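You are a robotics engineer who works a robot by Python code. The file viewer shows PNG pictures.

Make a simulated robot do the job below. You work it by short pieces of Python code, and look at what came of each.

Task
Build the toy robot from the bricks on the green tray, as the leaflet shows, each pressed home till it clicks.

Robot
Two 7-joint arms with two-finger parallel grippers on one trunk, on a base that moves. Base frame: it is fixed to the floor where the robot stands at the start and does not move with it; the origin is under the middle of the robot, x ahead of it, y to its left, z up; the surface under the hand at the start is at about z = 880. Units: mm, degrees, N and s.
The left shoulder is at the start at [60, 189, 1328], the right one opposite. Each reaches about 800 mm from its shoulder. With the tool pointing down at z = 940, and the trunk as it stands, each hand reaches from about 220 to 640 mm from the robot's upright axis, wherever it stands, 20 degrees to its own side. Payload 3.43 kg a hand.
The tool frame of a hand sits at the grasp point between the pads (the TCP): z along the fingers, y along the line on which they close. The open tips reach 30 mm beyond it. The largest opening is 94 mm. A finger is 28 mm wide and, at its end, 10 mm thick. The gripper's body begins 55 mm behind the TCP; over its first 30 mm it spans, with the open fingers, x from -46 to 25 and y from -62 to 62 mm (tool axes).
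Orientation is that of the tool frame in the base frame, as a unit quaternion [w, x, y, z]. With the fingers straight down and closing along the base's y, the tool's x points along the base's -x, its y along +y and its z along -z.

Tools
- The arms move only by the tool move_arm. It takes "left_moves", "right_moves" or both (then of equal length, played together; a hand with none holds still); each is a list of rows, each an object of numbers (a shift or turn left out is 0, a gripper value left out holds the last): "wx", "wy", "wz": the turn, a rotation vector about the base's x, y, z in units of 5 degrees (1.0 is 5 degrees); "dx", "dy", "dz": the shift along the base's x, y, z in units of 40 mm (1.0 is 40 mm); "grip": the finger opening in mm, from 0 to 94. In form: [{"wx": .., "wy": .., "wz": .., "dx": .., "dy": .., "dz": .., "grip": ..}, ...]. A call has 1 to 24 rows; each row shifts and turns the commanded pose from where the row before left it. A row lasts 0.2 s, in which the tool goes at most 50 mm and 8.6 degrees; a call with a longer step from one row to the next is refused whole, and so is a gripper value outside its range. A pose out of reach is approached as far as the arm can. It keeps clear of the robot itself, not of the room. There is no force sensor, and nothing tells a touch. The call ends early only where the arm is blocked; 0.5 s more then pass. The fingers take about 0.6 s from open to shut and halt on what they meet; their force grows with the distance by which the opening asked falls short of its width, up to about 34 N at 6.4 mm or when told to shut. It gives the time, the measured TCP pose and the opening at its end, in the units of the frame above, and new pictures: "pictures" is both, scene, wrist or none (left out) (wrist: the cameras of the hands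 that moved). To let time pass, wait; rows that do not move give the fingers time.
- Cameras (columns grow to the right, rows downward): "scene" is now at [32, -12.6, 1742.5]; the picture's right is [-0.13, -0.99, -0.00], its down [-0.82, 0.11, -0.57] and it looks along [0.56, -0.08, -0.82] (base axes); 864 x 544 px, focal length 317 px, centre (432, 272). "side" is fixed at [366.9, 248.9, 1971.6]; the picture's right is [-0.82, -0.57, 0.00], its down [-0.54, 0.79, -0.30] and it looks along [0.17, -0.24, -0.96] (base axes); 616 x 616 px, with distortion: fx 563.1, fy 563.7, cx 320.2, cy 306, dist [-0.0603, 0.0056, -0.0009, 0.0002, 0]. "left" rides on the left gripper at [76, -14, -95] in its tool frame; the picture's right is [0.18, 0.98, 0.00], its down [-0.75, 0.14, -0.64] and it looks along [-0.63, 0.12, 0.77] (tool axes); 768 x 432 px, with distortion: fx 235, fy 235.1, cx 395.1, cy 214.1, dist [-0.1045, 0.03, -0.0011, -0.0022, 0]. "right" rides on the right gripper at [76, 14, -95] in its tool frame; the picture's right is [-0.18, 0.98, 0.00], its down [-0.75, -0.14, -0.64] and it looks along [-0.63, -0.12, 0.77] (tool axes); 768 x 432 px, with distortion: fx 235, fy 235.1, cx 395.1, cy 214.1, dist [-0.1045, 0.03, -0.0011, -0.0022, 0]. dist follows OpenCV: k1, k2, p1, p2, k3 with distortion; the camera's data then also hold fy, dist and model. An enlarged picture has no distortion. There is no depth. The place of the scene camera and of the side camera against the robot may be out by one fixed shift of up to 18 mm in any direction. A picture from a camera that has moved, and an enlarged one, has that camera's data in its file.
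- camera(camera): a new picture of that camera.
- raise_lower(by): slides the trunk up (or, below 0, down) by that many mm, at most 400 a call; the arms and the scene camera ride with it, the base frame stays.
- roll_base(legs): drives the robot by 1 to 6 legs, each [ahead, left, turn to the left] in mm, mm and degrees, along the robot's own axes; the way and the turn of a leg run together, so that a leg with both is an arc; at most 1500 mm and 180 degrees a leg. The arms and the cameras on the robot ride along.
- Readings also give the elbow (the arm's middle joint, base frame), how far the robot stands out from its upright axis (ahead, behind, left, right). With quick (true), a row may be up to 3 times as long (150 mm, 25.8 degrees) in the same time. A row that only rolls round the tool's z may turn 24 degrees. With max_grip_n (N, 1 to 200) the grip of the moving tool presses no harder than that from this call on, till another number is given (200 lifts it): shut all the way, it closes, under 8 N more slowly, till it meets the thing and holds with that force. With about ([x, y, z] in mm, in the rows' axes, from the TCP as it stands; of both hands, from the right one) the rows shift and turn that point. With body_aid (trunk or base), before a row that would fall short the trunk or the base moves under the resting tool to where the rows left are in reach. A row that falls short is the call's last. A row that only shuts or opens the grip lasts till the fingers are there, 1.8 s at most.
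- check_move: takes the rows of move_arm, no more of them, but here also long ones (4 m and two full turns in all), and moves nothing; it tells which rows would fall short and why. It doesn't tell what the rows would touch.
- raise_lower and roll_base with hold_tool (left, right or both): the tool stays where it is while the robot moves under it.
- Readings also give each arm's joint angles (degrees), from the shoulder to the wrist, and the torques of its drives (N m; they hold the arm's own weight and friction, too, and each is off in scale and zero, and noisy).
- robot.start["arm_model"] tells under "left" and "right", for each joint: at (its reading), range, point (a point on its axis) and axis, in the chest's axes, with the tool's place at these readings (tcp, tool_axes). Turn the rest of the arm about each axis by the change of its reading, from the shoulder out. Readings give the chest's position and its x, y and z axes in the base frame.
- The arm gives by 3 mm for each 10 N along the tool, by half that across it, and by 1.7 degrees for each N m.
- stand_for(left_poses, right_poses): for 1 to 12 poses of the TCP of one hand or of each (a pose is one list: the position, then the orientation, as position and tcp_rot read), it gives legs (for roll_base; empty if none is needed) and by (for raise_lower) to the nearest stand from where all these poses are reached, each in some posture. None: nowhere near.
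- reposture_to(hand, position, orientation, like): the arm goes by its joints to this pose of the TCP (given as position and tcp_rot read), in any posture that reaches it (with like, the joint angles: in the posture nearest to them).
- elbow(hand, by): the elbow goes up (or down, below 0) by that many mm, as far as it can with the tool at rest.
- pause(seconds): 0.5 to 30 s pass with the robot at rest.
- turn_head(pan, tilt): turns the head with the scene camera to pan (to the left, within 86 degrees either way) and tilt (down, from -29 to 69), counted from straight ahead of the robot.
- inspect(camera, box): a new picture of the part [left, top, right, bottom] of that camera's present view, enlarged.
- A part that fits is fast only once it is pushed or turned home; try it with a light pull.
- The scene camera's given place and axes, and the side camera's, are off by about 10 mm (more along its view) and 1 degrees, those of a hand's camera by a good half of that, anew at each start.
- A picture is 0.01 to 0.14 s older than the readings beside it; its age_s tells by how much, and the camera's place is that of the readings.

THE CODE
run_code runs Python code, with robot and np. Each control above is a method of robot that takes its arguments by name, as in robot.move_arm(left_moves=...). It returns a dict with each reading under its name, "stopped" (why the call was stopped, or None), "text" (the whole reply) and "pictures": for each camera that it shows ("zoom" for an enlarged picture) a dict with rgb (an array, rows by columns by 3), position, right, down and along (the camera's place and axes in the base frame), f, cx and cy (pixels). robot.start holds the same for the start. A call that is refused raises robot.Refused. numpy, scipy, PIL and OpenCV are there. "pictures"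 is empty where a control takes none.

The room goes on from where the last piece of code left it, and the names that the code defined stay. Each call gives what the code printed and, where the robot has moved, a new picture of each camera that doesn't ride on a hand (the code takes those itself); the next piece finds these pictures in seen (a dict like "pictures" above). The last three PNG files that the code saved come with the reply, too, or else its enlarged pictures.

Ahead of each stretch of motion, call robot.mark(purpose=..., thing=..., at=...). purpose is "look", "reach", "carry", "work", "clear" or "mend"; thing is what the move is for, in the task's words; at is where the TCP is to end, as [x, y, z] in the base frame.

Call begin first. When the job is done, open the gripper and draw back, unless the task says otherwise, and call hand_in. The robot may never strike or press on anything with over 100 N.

Request:
begin()

```text
The code runs in /workdir/runs/start0.
time: 0.0
left_position: [398.1, 114.4, 1165.2]
left_tcp_rot: [-0.001, 0.001, 1.0, -0.001]
left_width: 94.1
left_joint angles: [-12.5, 18.4, 18.8, 111.3, 0.0, 31.5, 12.5]
left_joint torques: [-0.53, -11.33, -8.05, -3.54, -0.03, 0.0, 0.04]
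left_elbow: [230.8, 149.0, 1585.0]
right_position: [349.5, -220.8, 1224.3]
right_tcp_rot: [-0.001, 0.0, 1.0, 0.001]
right_width: 94.0
right_joint angles: [6.3, 1.6, 19.9, 120.0, 0.1, 38.4, -6.3]
right_joint torques: [-0.4, -7.52, -6.55, -3.69, 0.05, 0.07, 0.05]
right_elbow: [152.4, -197.2, 1620.8]
trunk travel left (down, up): [-900.0, 90.0]
robot x, y, heading: [0.5, -0.7, 0.2]
stands out: [447.0, 230.0, 267.0, 283.0]
chest position: [1.8, -0.5, 1327.7]
chest axes: [[1.0, 0.0, -0.0012], [0.0, 1.0, 0.0003], [0.0012, -0.0003, 1.0]]
head pan, tilt: [-7.7, 55.3]
at 0 s; pictures: scene, side
```

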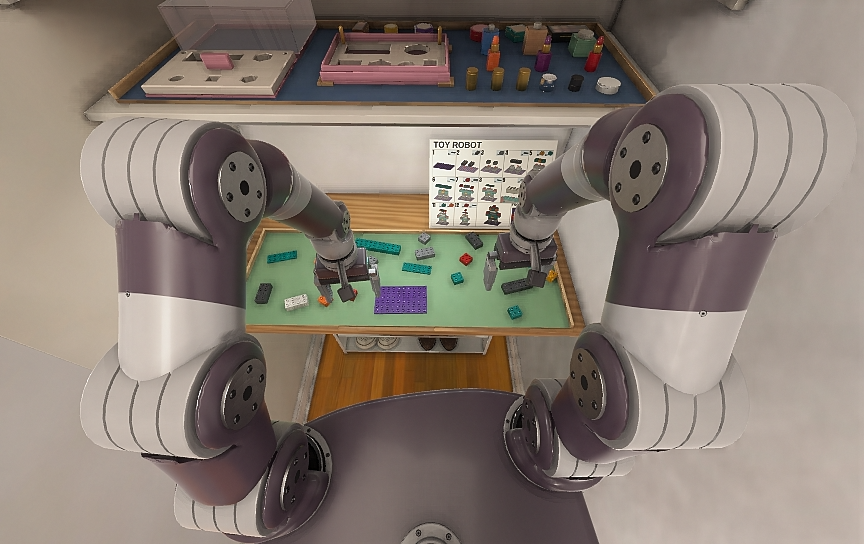

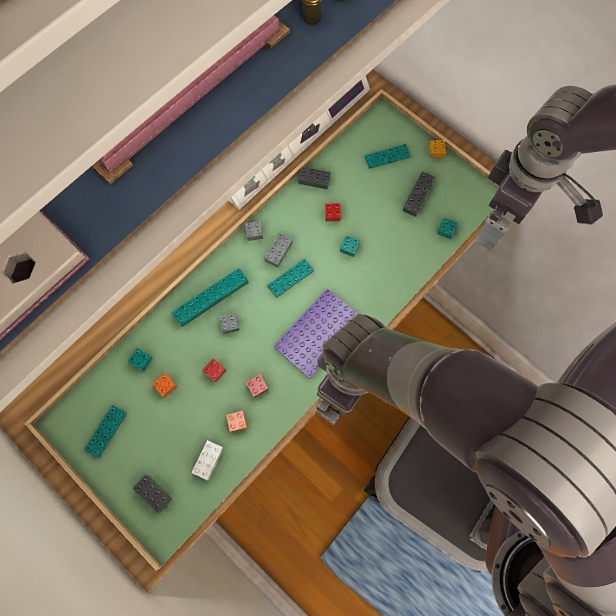

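```python
import json
from PIL import Image
print(robot.start.keys())
r=robot.inspect(camera="scene", box=[420,130,570,235])
z=r['pictures']['zoom']
print(z['rgb'].shape, {k:v for k,v in z.items() if k!='rgb'})
Image.fromarray(z['rgb']).save('leaf.png')
print(r['text'])
```

```text
dict_keys(['stopped', 'text', 'time', 'left_position', 'left_tcp_rot', 'left_width', 'left_joint angles', 'left_joint torques', 'left_elbow', 'right_position', 'right_tcp_rot', 'right_width', 'right_joint angles', 'right_joint torques', 'right_elbow', 'trunk travel left (down, up)', 'robot x, y, heading', 'stands out', 'chest position', 'chest axes', 'head pan, tilt', 'pictures', 'arm_model'])
(544, 864, 3) {'position': array([  32. ,  -12.6, 1742.5]), 'right': array([-1.336e-01, -9.910e-01, -1.000e-04]), 'down': array([-0.8151,  0.1099, -0.5688]), 'along': array([ 0.5637, -0.0759, -0.8225]), 'f': 1644.2, 'cx': 105.6, 'cy': 735.7, 'age_s': 0.046}
5.18 times; it has an f, cx and cy of its own
at 0 s; pictures: leaf.png
```

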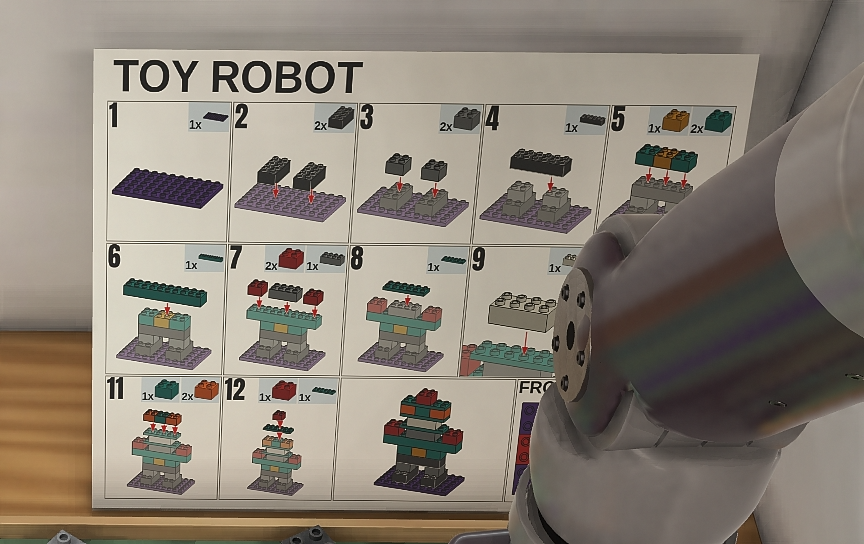

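```python
def save(p,name):
    Image.fromarray(p['rgb']).save(name)
def cam(c):
    r=robot.camera(camera=c); p=r['pictures'][c]; return p
def zoom(c,box):
    r=robot.inspect(camera=c, box=[int(b) for b in box]); return r['pictures']['zoom']
L=cam('left');R=cam('right')
save(L,'l.png');save(R,'r.png')
print({k:v for k,v in L.items() if k!='rgb'})
print({k:v for k,v in R.items() if k!='rgb'})
print(json.dumps(robot.start['arm_model'],default=str))
S0=robot.start['pictures']
for k in S0: print(k,{a:b for a,b in S0[k].items() if a!='rgb'})
```

```text
{'position': array([ 322.8,   98.1, 1261.1]), 'right': array([-1.841e-01,  9.829e-01,  2.000e-04]), 'down': array([0.7549, 0.1412, 0.6405]), 'along': array([ 0.6295,  0.1181, -0.768 ]), 'f': 235.0, 'cx': 395.1, 'cy': 214.1, 'fy': 235.1, 'dist': array([-0.1045,  0.03  , -0.0011, -0.0022,  0.    ]), 'model': 'radial', 'age_s': 0.052}
{'position': array([ 273.8, -206. , 1320.7]), 'right': array([1.820e-01, 9.833e-01, 9.000e-04]), 'down': array([ 0.7546, -0.1403,  0.6411]), 'along': array([ 0.6305, -0.116 , -0.7675]), 'f': 235.0, 'cx': 395.1, 'cy': 214.1, 'fy': 235.1, 'dist': array([-0.1045,  0.03  , -0.0011, -0.0022,  0.    ]), 'model': 'radial', 'age_s': 0.048}
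{"left": {"at": [-12.46, 18.4, 18.75, 111.33, -0.01, 31.51, 12.47], "range": [[-129.0, 129.0], [-18.0, 155.0], [-26.0, 95.0], [2.0, 147.0], [-164.0, 164.0], [-115.0, 55.0], [-172.0, 172.0]], "point": [[58.5, 189.2, -99.6], [58.4, 189.2, 0.4], [107.2, 178.4, 151.1], [227.7, 151.8, 256.9], [300.8, 135.7, 201.3], [394.8, 114.9, 44.6], [394.9, 114.8, -25.4]], "axis": [[-0.0012, 0.0003, 1.0], [0.2158, 0.9764, 0.0], [0.2158, 0.9764, 0.0], [0.2158, 0.9764, 0.0], [-0.5113, 0.113, 0.8519], [0.2159, 0.9764, 0.0001], [-0.0012, 0.0002, 1.0]], "slides": [false, false, false, false, false, false, false], "tcp": [395.1, 114.8, -160.4], "tool_axes": [[-1.0, 0.0, -0.0012], [0.0, 1.0, -0.0002], [0.0012, -0.0002, -1.0]]}, "right": {"at": [6.26, 1.64, 19.94, 120.05, 0.06, 38.36, -6.34], "range": [[-129.0, 129.0], [-18.0, 155.0], [-26.0, 95.0], [2.0, 147.0], [-164.0, 164.0], [-115.0, 55.0], [-172.0, 172.0]], "point": [[58.5, -188.5, -99.5], [58.4, -188.4, 0.5], [62.7, -188.9, 159.2], [152.7, -198.7, 294.2], [233.2, -207.6, 248.0], [346.8, -220.1, 103.9], [346.9, -220.1, 33.9]], "axis": [[0.0012, -0.0003, -1.0], [0.1091, 0.994, -0.0002], [0.1091, 0.994, -0.0002], [0.1091, 0.994, -0.0002], [0.6179, -0.0679, -0.7833], [0.1099, 0.9939, 0.0005], [0.0013, 0.0004, -1.0]], "slides": [false, false, false, false, false, false, false], "tcp": [347.1, -220.0, -101.1], "tool_axes": [[-1.0, -0.0006, -0.0013], [-0.0006, 1.0, 0.0003], [0.0013, 0.0004, -1.0]]}}
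scene {'position': array([  32. ,  -12.6, 1742.5]), 'right': array([-1.336e-01, -9.910e-01, -1.000e-04]), 'down': array([-0.8151,  0.1099, -0.5688]), 'along': array([ 0.5637, -0.0759, -0.8225]), 'f': 317.3, 'cx': 432.0, 'cy': 272.0, 'age_s': 0.046}
right {'position': array([ 273.8, -206. , 1320.7]), 'right': array([1.820e-01, 9.833e-01, 9.000e-04]), 'down': array([ 0.7546, -0.1403,  0.6411]), 'along': array([ 0.6305, -0.116 , -0.7675]), 'f': 235.0, 'cx': 395.1, 'cy': 214.1, 'fy': 235.1, 'dist': array([-0.1045,  0.03  , -0.0011, -0.0022,  0.    ]), 'model': 'radial', 'age_s': 0.048}
left {'position': array([ 322.8,   98.1, 1261.1]), 'right': array([-1.841e-01,  9.829e-01,  2.000e-04]), 'down': array([0.7549, 0.1412, 0.6405]), 'along': array([ 0.6295,  0.1181, -0.768 ]), 'f': 235.0, 'cx': 395.1, 'cy': 214.1, 'fy': 235.1, 'dist': array([-0.1045,  0.03  , -0.0011, -0.0022,  0.    ]), 'model': 'radial', 'age_s': 0.052}
side {'position': array([ 366.9,  248.9, 1971.6]), 'right': array([-0.8249, -0.5653,  0.    ]), 'down': array([-0.5401,  0.7881, -0.2952]), 'along': array([ 0.1669, -0.2435, -0.9554]), 'f': 563.1, 'cx': 320.2, 'cy': 306.0, 'fy': 563.7, 'dist': array([-0.0603,  0.0056, -0.0009,  0.0002,  0.    ]), 'model': 'radial', 'age_s': 0.085}
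at 0 s; pictures: l.png, r.png
```

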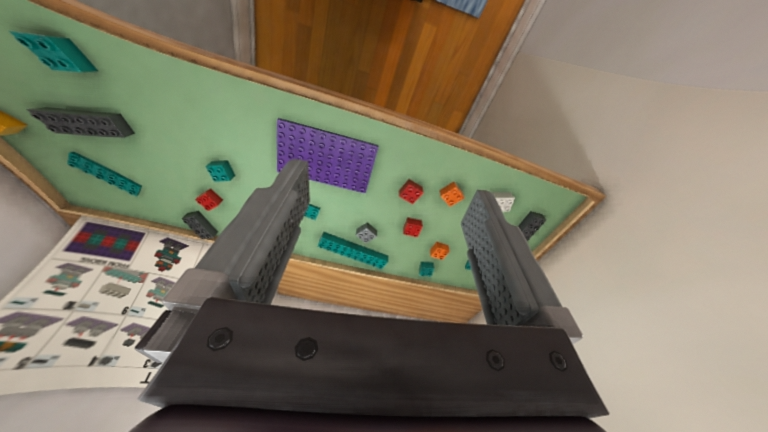

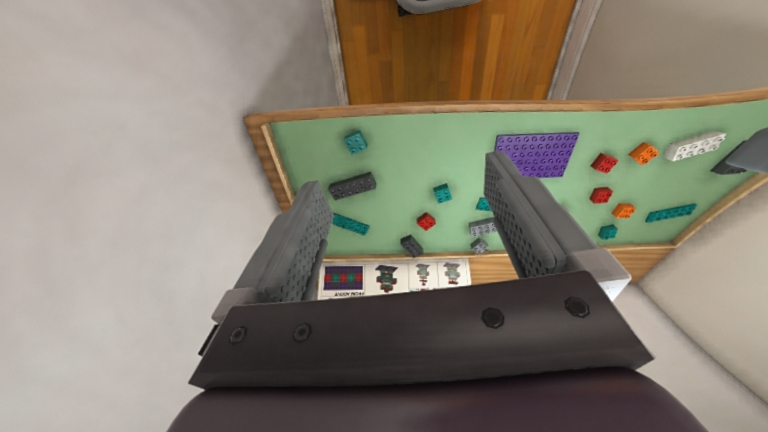

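```python
z=zoom('left',[0,200,220,380])
Image.fromarray(z['rgb'][::-1,::-1]).save('a.png')
print({k:v for k,v in z.items() if k!='rgb'})
z=zoom('right',[310,250,480,310])
Image.fromarray(z['rgb'][::-1,::-1]).save('b.png')
z=zoom('side',[220,60,390,220])
Image.fromarray(z['rgb']).save('c.png')
```

```text
{'position': array([ 322.8,   98.1, 1261.1]), 'right': array([-1.841e-01,  9.829e-01,  2.000e-04]), 'down': array([0.7549, 0.1412, 0.6405]), 'along': array([ 0.6295,  0.1181, -0.768 ]), 'f': 522.2, 'cx': 1041.2, 'cy': 33.0, 'age_s': 0.052}
at 0 s; pictures: a.png, b.png, c.png
```

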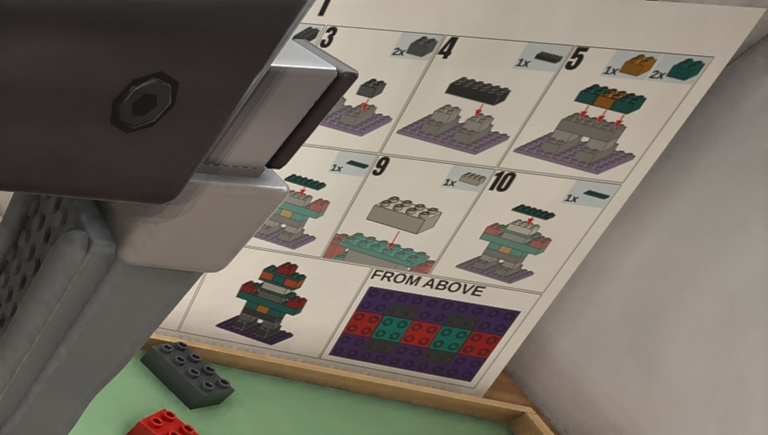

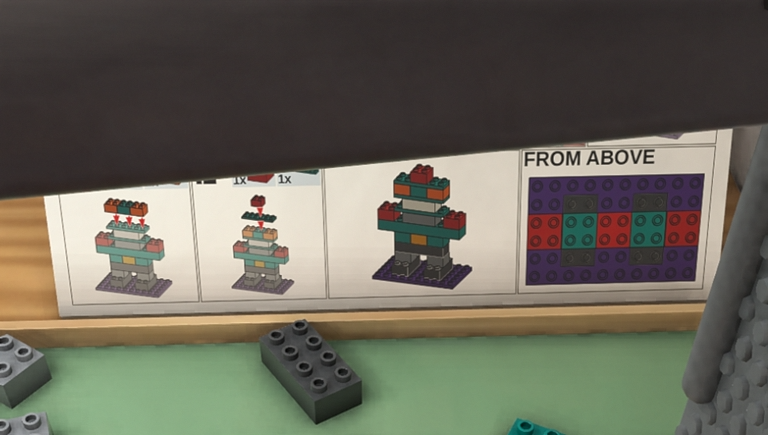

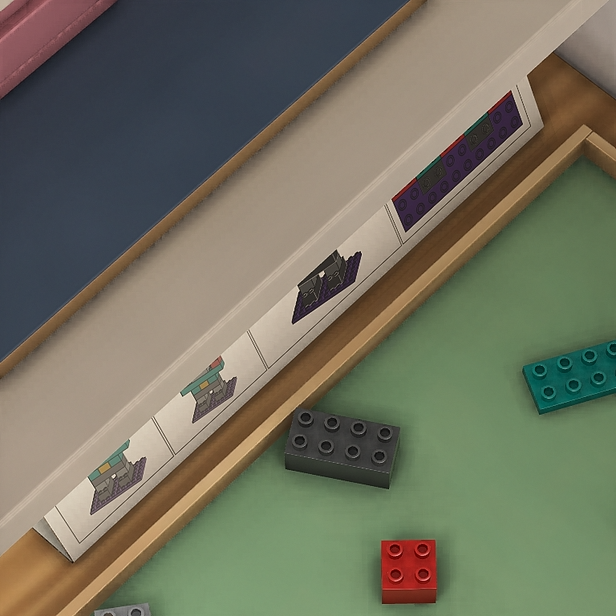

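```python
z=zoom('scene',[425,135,569,225])
im=Image.fromarray(z['rgb']); print(im.size,z['f'],z['cx'],z['cy'])
im.crop((20,80,420,260)).resize((1600,720),Image.LANCZOS).save('a.png')
im.crop((400,80,800,260)).resize((1600,720),Image.LANCZOS).save('b.png')
im.crop((20,240,620,410)).resize((1800,510),Image.LANCZOS).save('c.png')
```

```text
(864, 544) 1904.1 42.0 824.0
at 0 s; pictures: a.png, b.png, c.png
```

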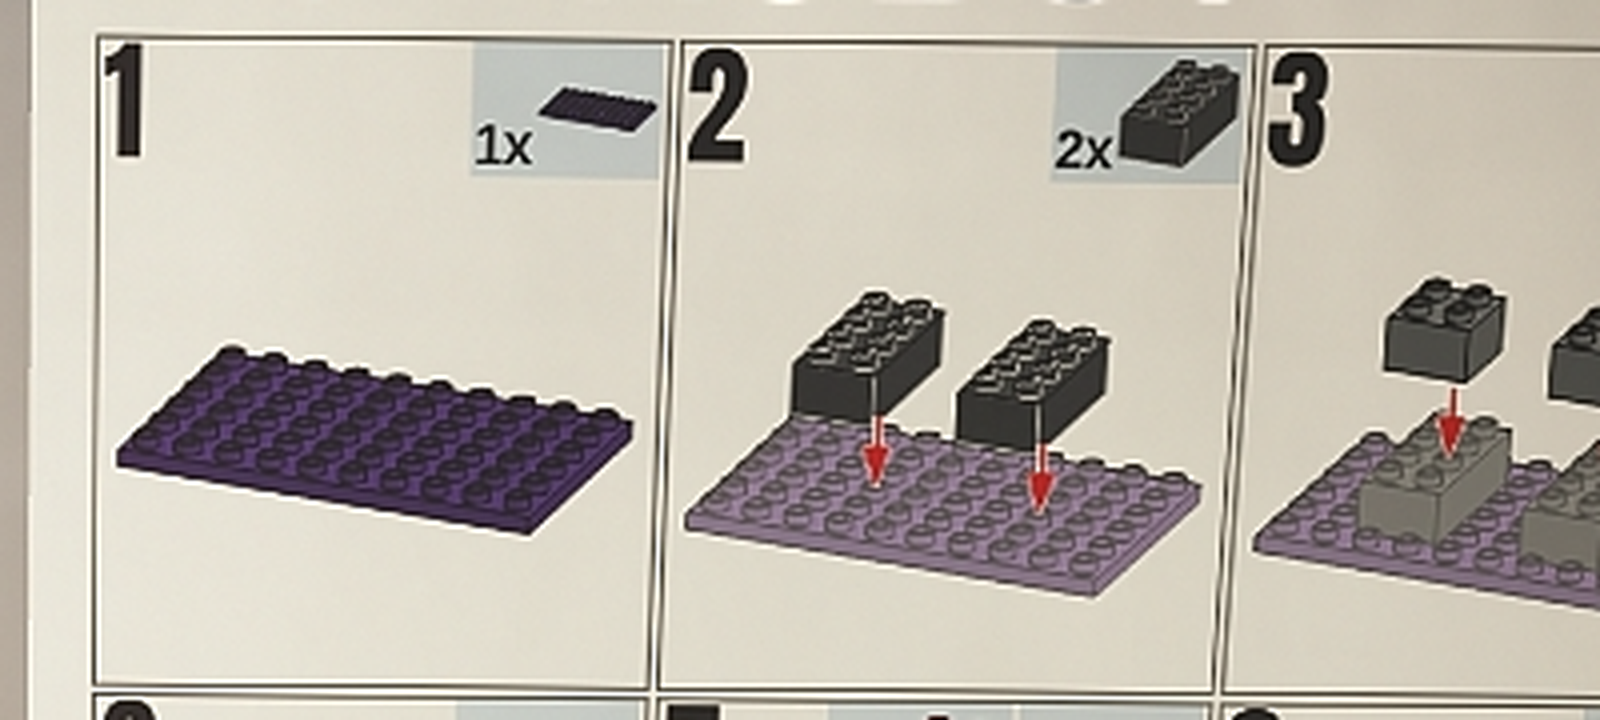

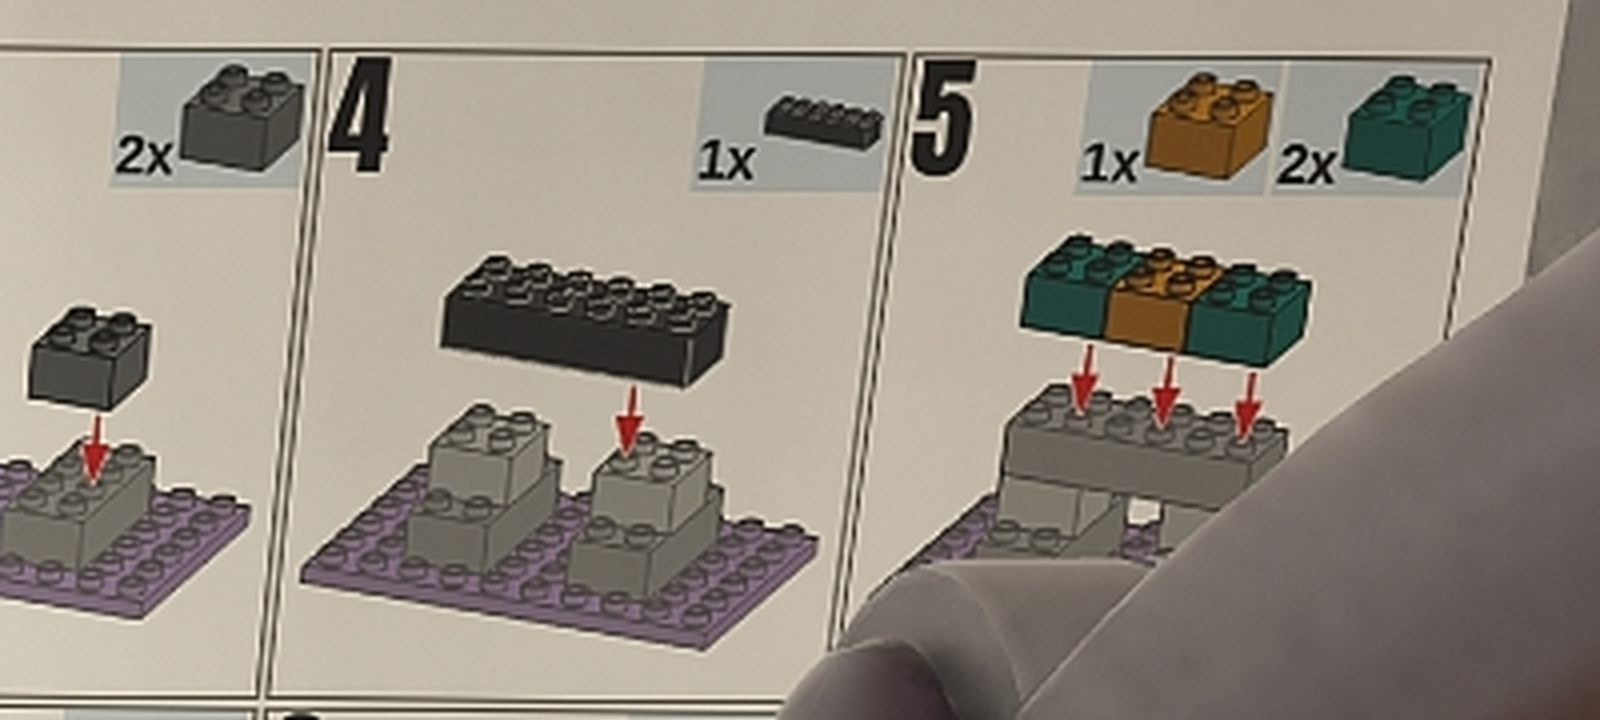

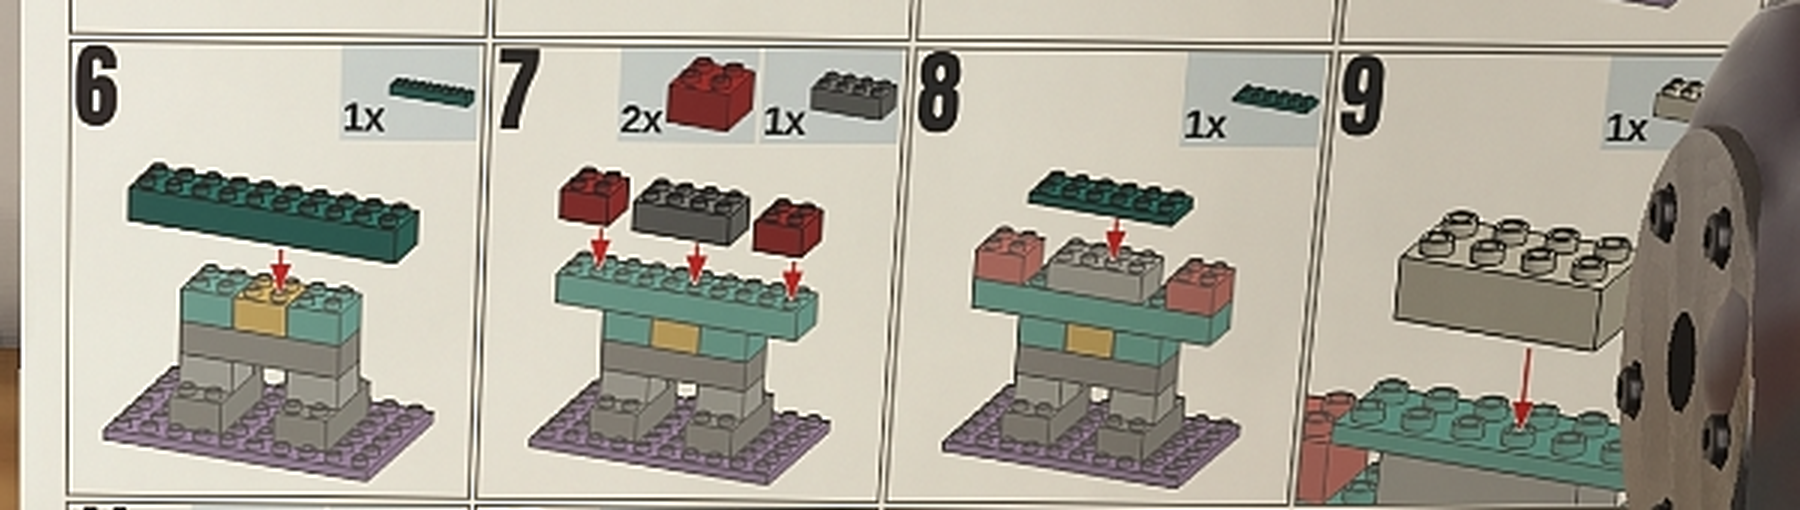

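```python
z=zoom('scene',[425,150,569,240])
im=Image.fromarray(z['rgb']); print(im.size,z['f'],z['cx'],z['cy'])
im.crop((20,305,530,470)).resize((1785,578),Image.LANCZOS).save('a.png')
z=zoom('right',[315,240,443,312])
im=Image.fromarray(z['rgb'][::-1,::-1]); im.crop((0,100,768,330)).resize((1920,575),Image.LANCZOS).save('b.png')
z=zoom('left',[20,250,148,322])
im=Image.fromarray(z['rgb'][::-1,::-1]); im.resize((1536,864),Image.LANCZOS).save('c.png')
```

```text
(864, 544) 1904.1 42.0 734.0
at 0 s; pictures: a.png, b.png, c.png
```

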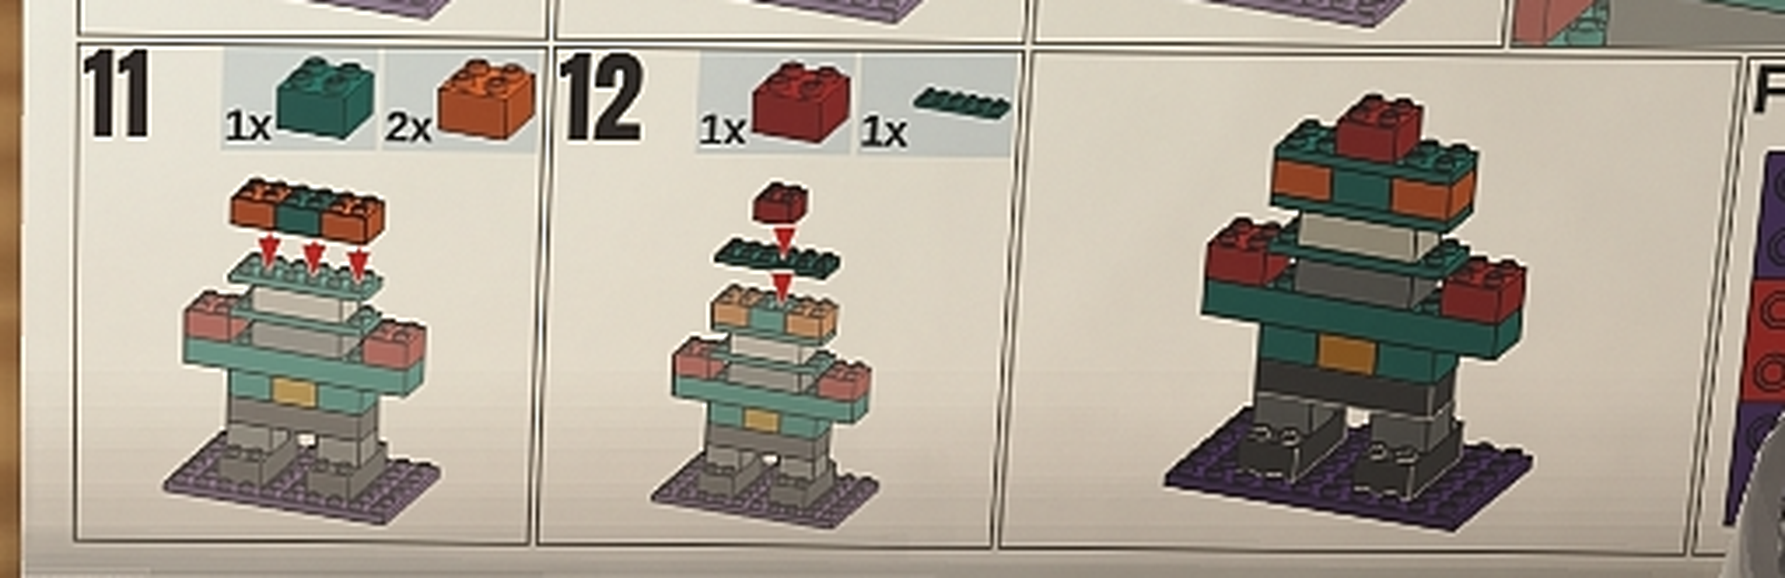

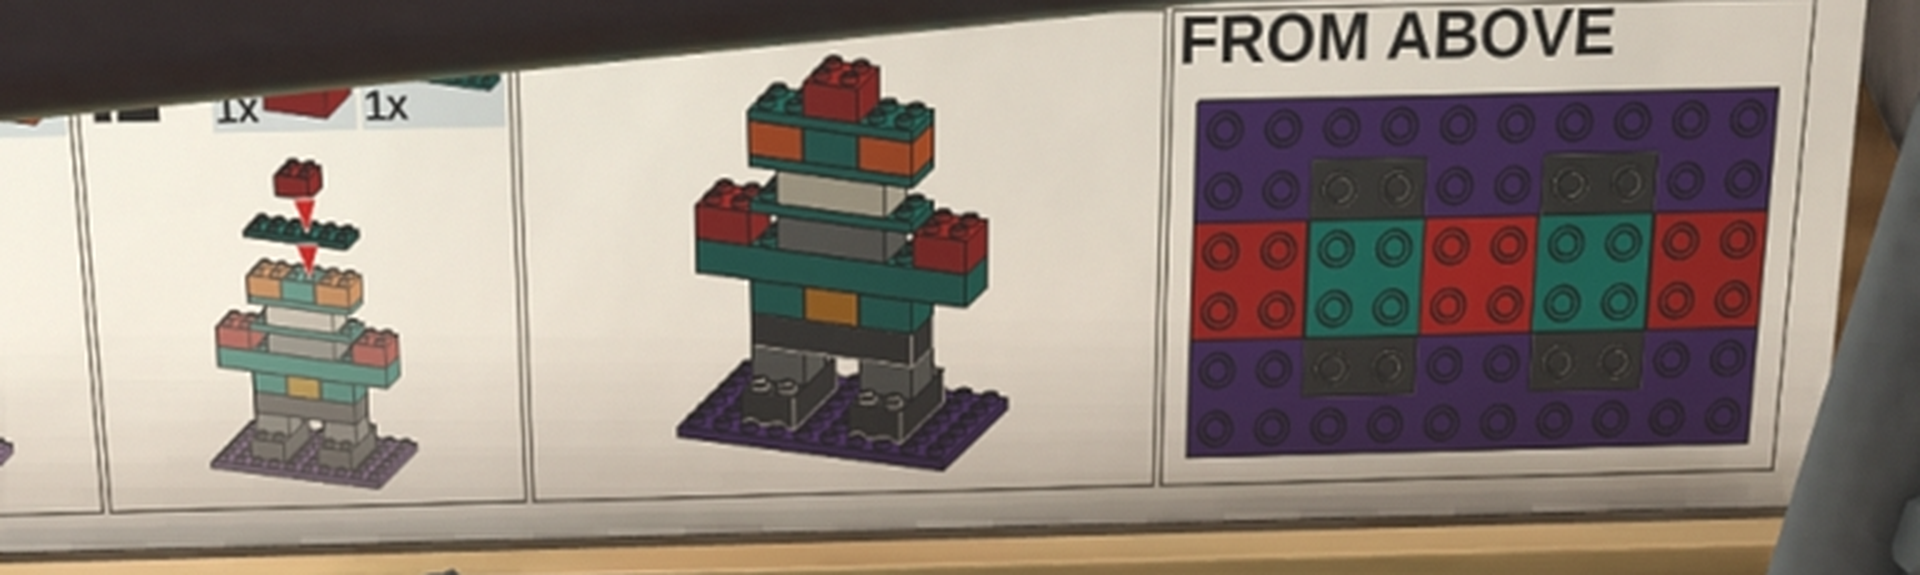

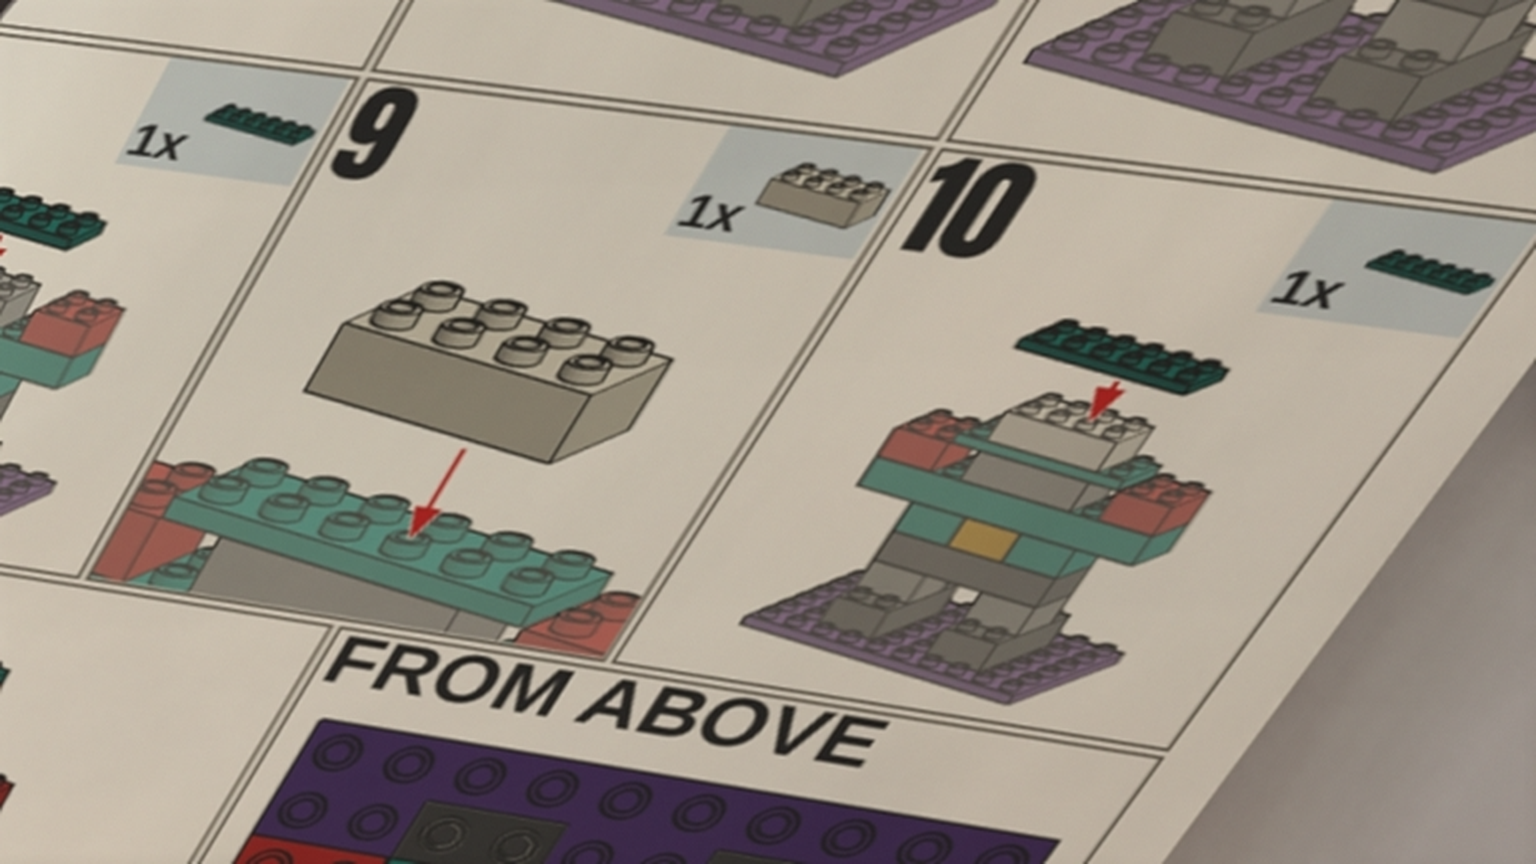

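```python
import cv2
from scipy.spatial.transform import Rotation as Rot
from scipy.optimize import least_squares
def Rm(p): 
    M=np.array([p['right'],p['down'],p['along']],float)
    u,s,vt=np.linalg.svd(M); return u@vt
def proj(p,X):
    X=np.asarray(X,float); c=(X-p['position'])@Rm(p).T
    x=c[...,0]/c[...,2]; y=c[...,1]/c[...,2]
    if 'dist' in p:
        k1,k2,p1,p2,k3=p['dist']; r2=x*x+y*y; d=1+k1*r2+k2*r2*r2
        x,y=x*d+2*p1*x*y+p2*(r2+2*x*x), y*d+p1*(r2+2*y*y)+2*p2*x*y
    return np.stack([p['f']*x+p['cx'],p.get('fy',p['f'])*y+p['cy']],-1)
def ray(p,uv):
    K=np.array([[p['f'],0,p['cx']],[0,p.get('fy',p['f']),p['cy']],[0,0,1.]])
    n=cv2.undistortPointsIter(np.array([[uv]],float),K,np.array(p.get('dist',np.zeros(5)),float),None,None,(cv2.TERM_CRITERIA_COUNT,100,0))[0,0]
    d=Rm(p).T@np.array([n[0],n[1],1.]); return d/np.linalg.norm(d)
def onz(p,uv,z):
    d=ray(p,uv); return p['position']+d*(z-p['position'][2])/d[2]
def tri(obs):
    A=np.zeros((3,3));b=np.zeros(3)
    for p,uv in obs:
        d=ray(p,uv);M=np.eye(3)-np.outer(d,d);A+=M;b+=M@p['position']
    X=np.linalg.solve(A,b)
    return X,[round(float(np.linalg.norm(np.cross(X-p['position'],ray(p,uv)))),1) for p,uv in obs]
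np.set_printoptions(precision=2,suppress=True,linewidth=160)
sc,sd=S0['scene'],S0['side']
print('plate corner',tri([(sc,(378,286)),(sd,(275,347)),(L,(368,192)),(R,(564,177))]))
print('plate corner',tri([(sc,(426,286)),(sd,(329,290)),(L,(277,170))]))
print('red',tri([(sc,(466,258)),(sd,(333,211)),(L,(208,198)),(R,(426,220))]))
print('white',tri([(sc,(295,301)),(sd,(207,458)),(R,(697,146))]))
print('teal',tri([(sc,(514,312)),(sd,(447,227)),(R,(356,141))]))
a=zoom('side',[265,280,368,383]); save(a,'a.png')
b=zoom('scene',[340,230,484,320]); save(b,'b.png')
c=zoom('left',[265,110,393,200]); save(c,'c.png')
```

```text
plate corner (array([572.37,  93.07, 912.52]), [10.0, 5.7, 4.8, 6.4])
plate corner (array([556.49, -64.61, 903.61]), [0.4, 3.9, 4.2])
red (array([ 640.09, -205.48,  913.89]), [1.4, 6.1, 6.4, 5.1])
white (array([548.34, 334.16, 921.1 ]), [6.3, 8.4, 8.7])
teal (array([ 430.56, -309.68,  907.38]), [0.3, 3.2, 3.0])
at 0 s; pictures: a.png, b.png, c.png
```

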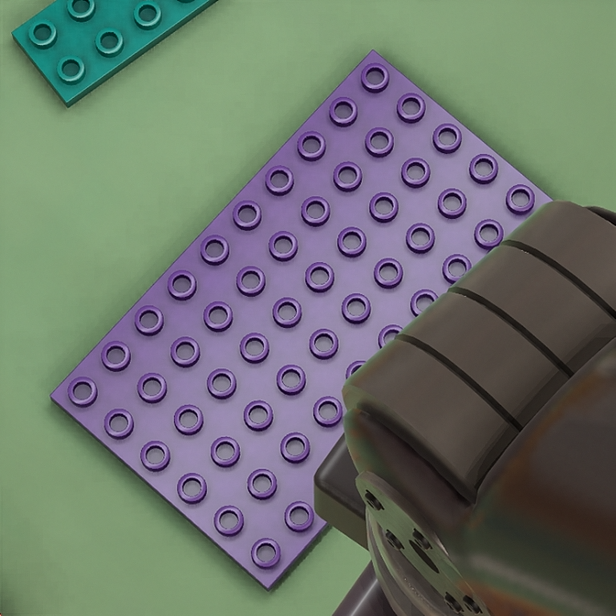

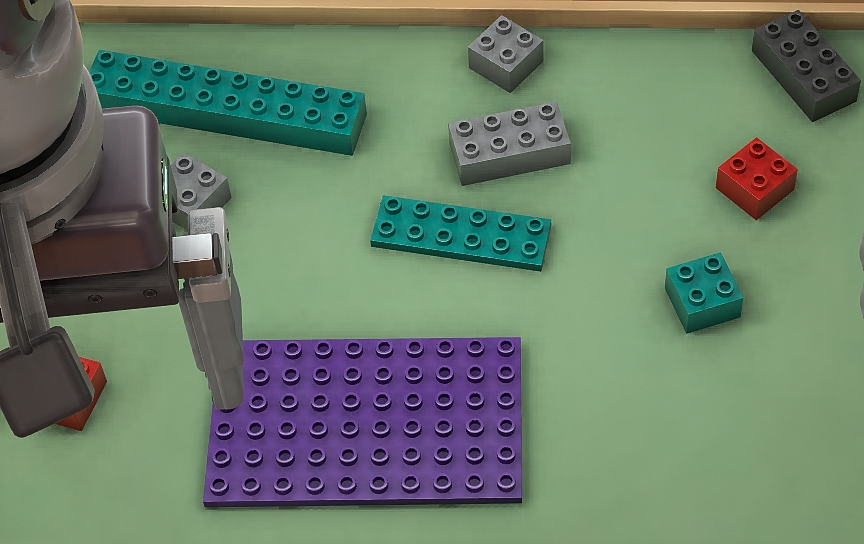

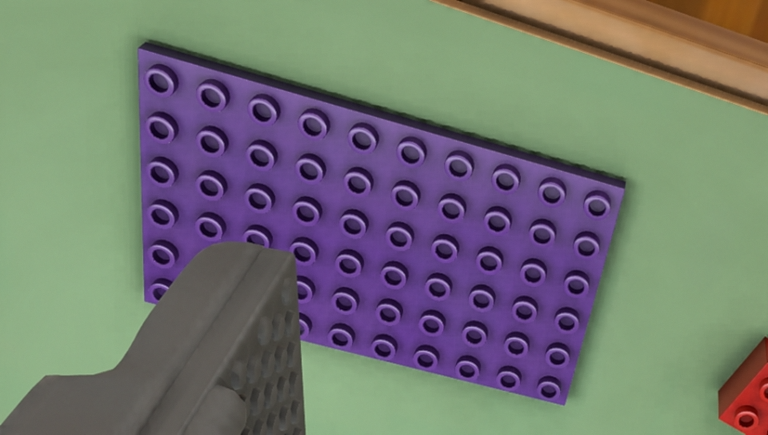

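```python
import time, os
print(os.cpu_count())
t=time.time()
tiles=[]
for box in [[345,120,470,245],[230,150,370,290],[160,240,320,400],[70,330,230,490],[120,390,260,530]]:
    tiles.append(zoom('side',box))
print(time.time()-t)
W=np.zeros((1232,1848,3),np.uint8)
for i,p in enumerate(tiles):
    W[(i//3)*616:(i//3)*616+616,(i%3)*616:(i%3)*616+616]=p['rgb']
Image.fromarray(W).save('a.png')
```

```text
2
5.798534154891968
at 0 s; pictures: a.png
```

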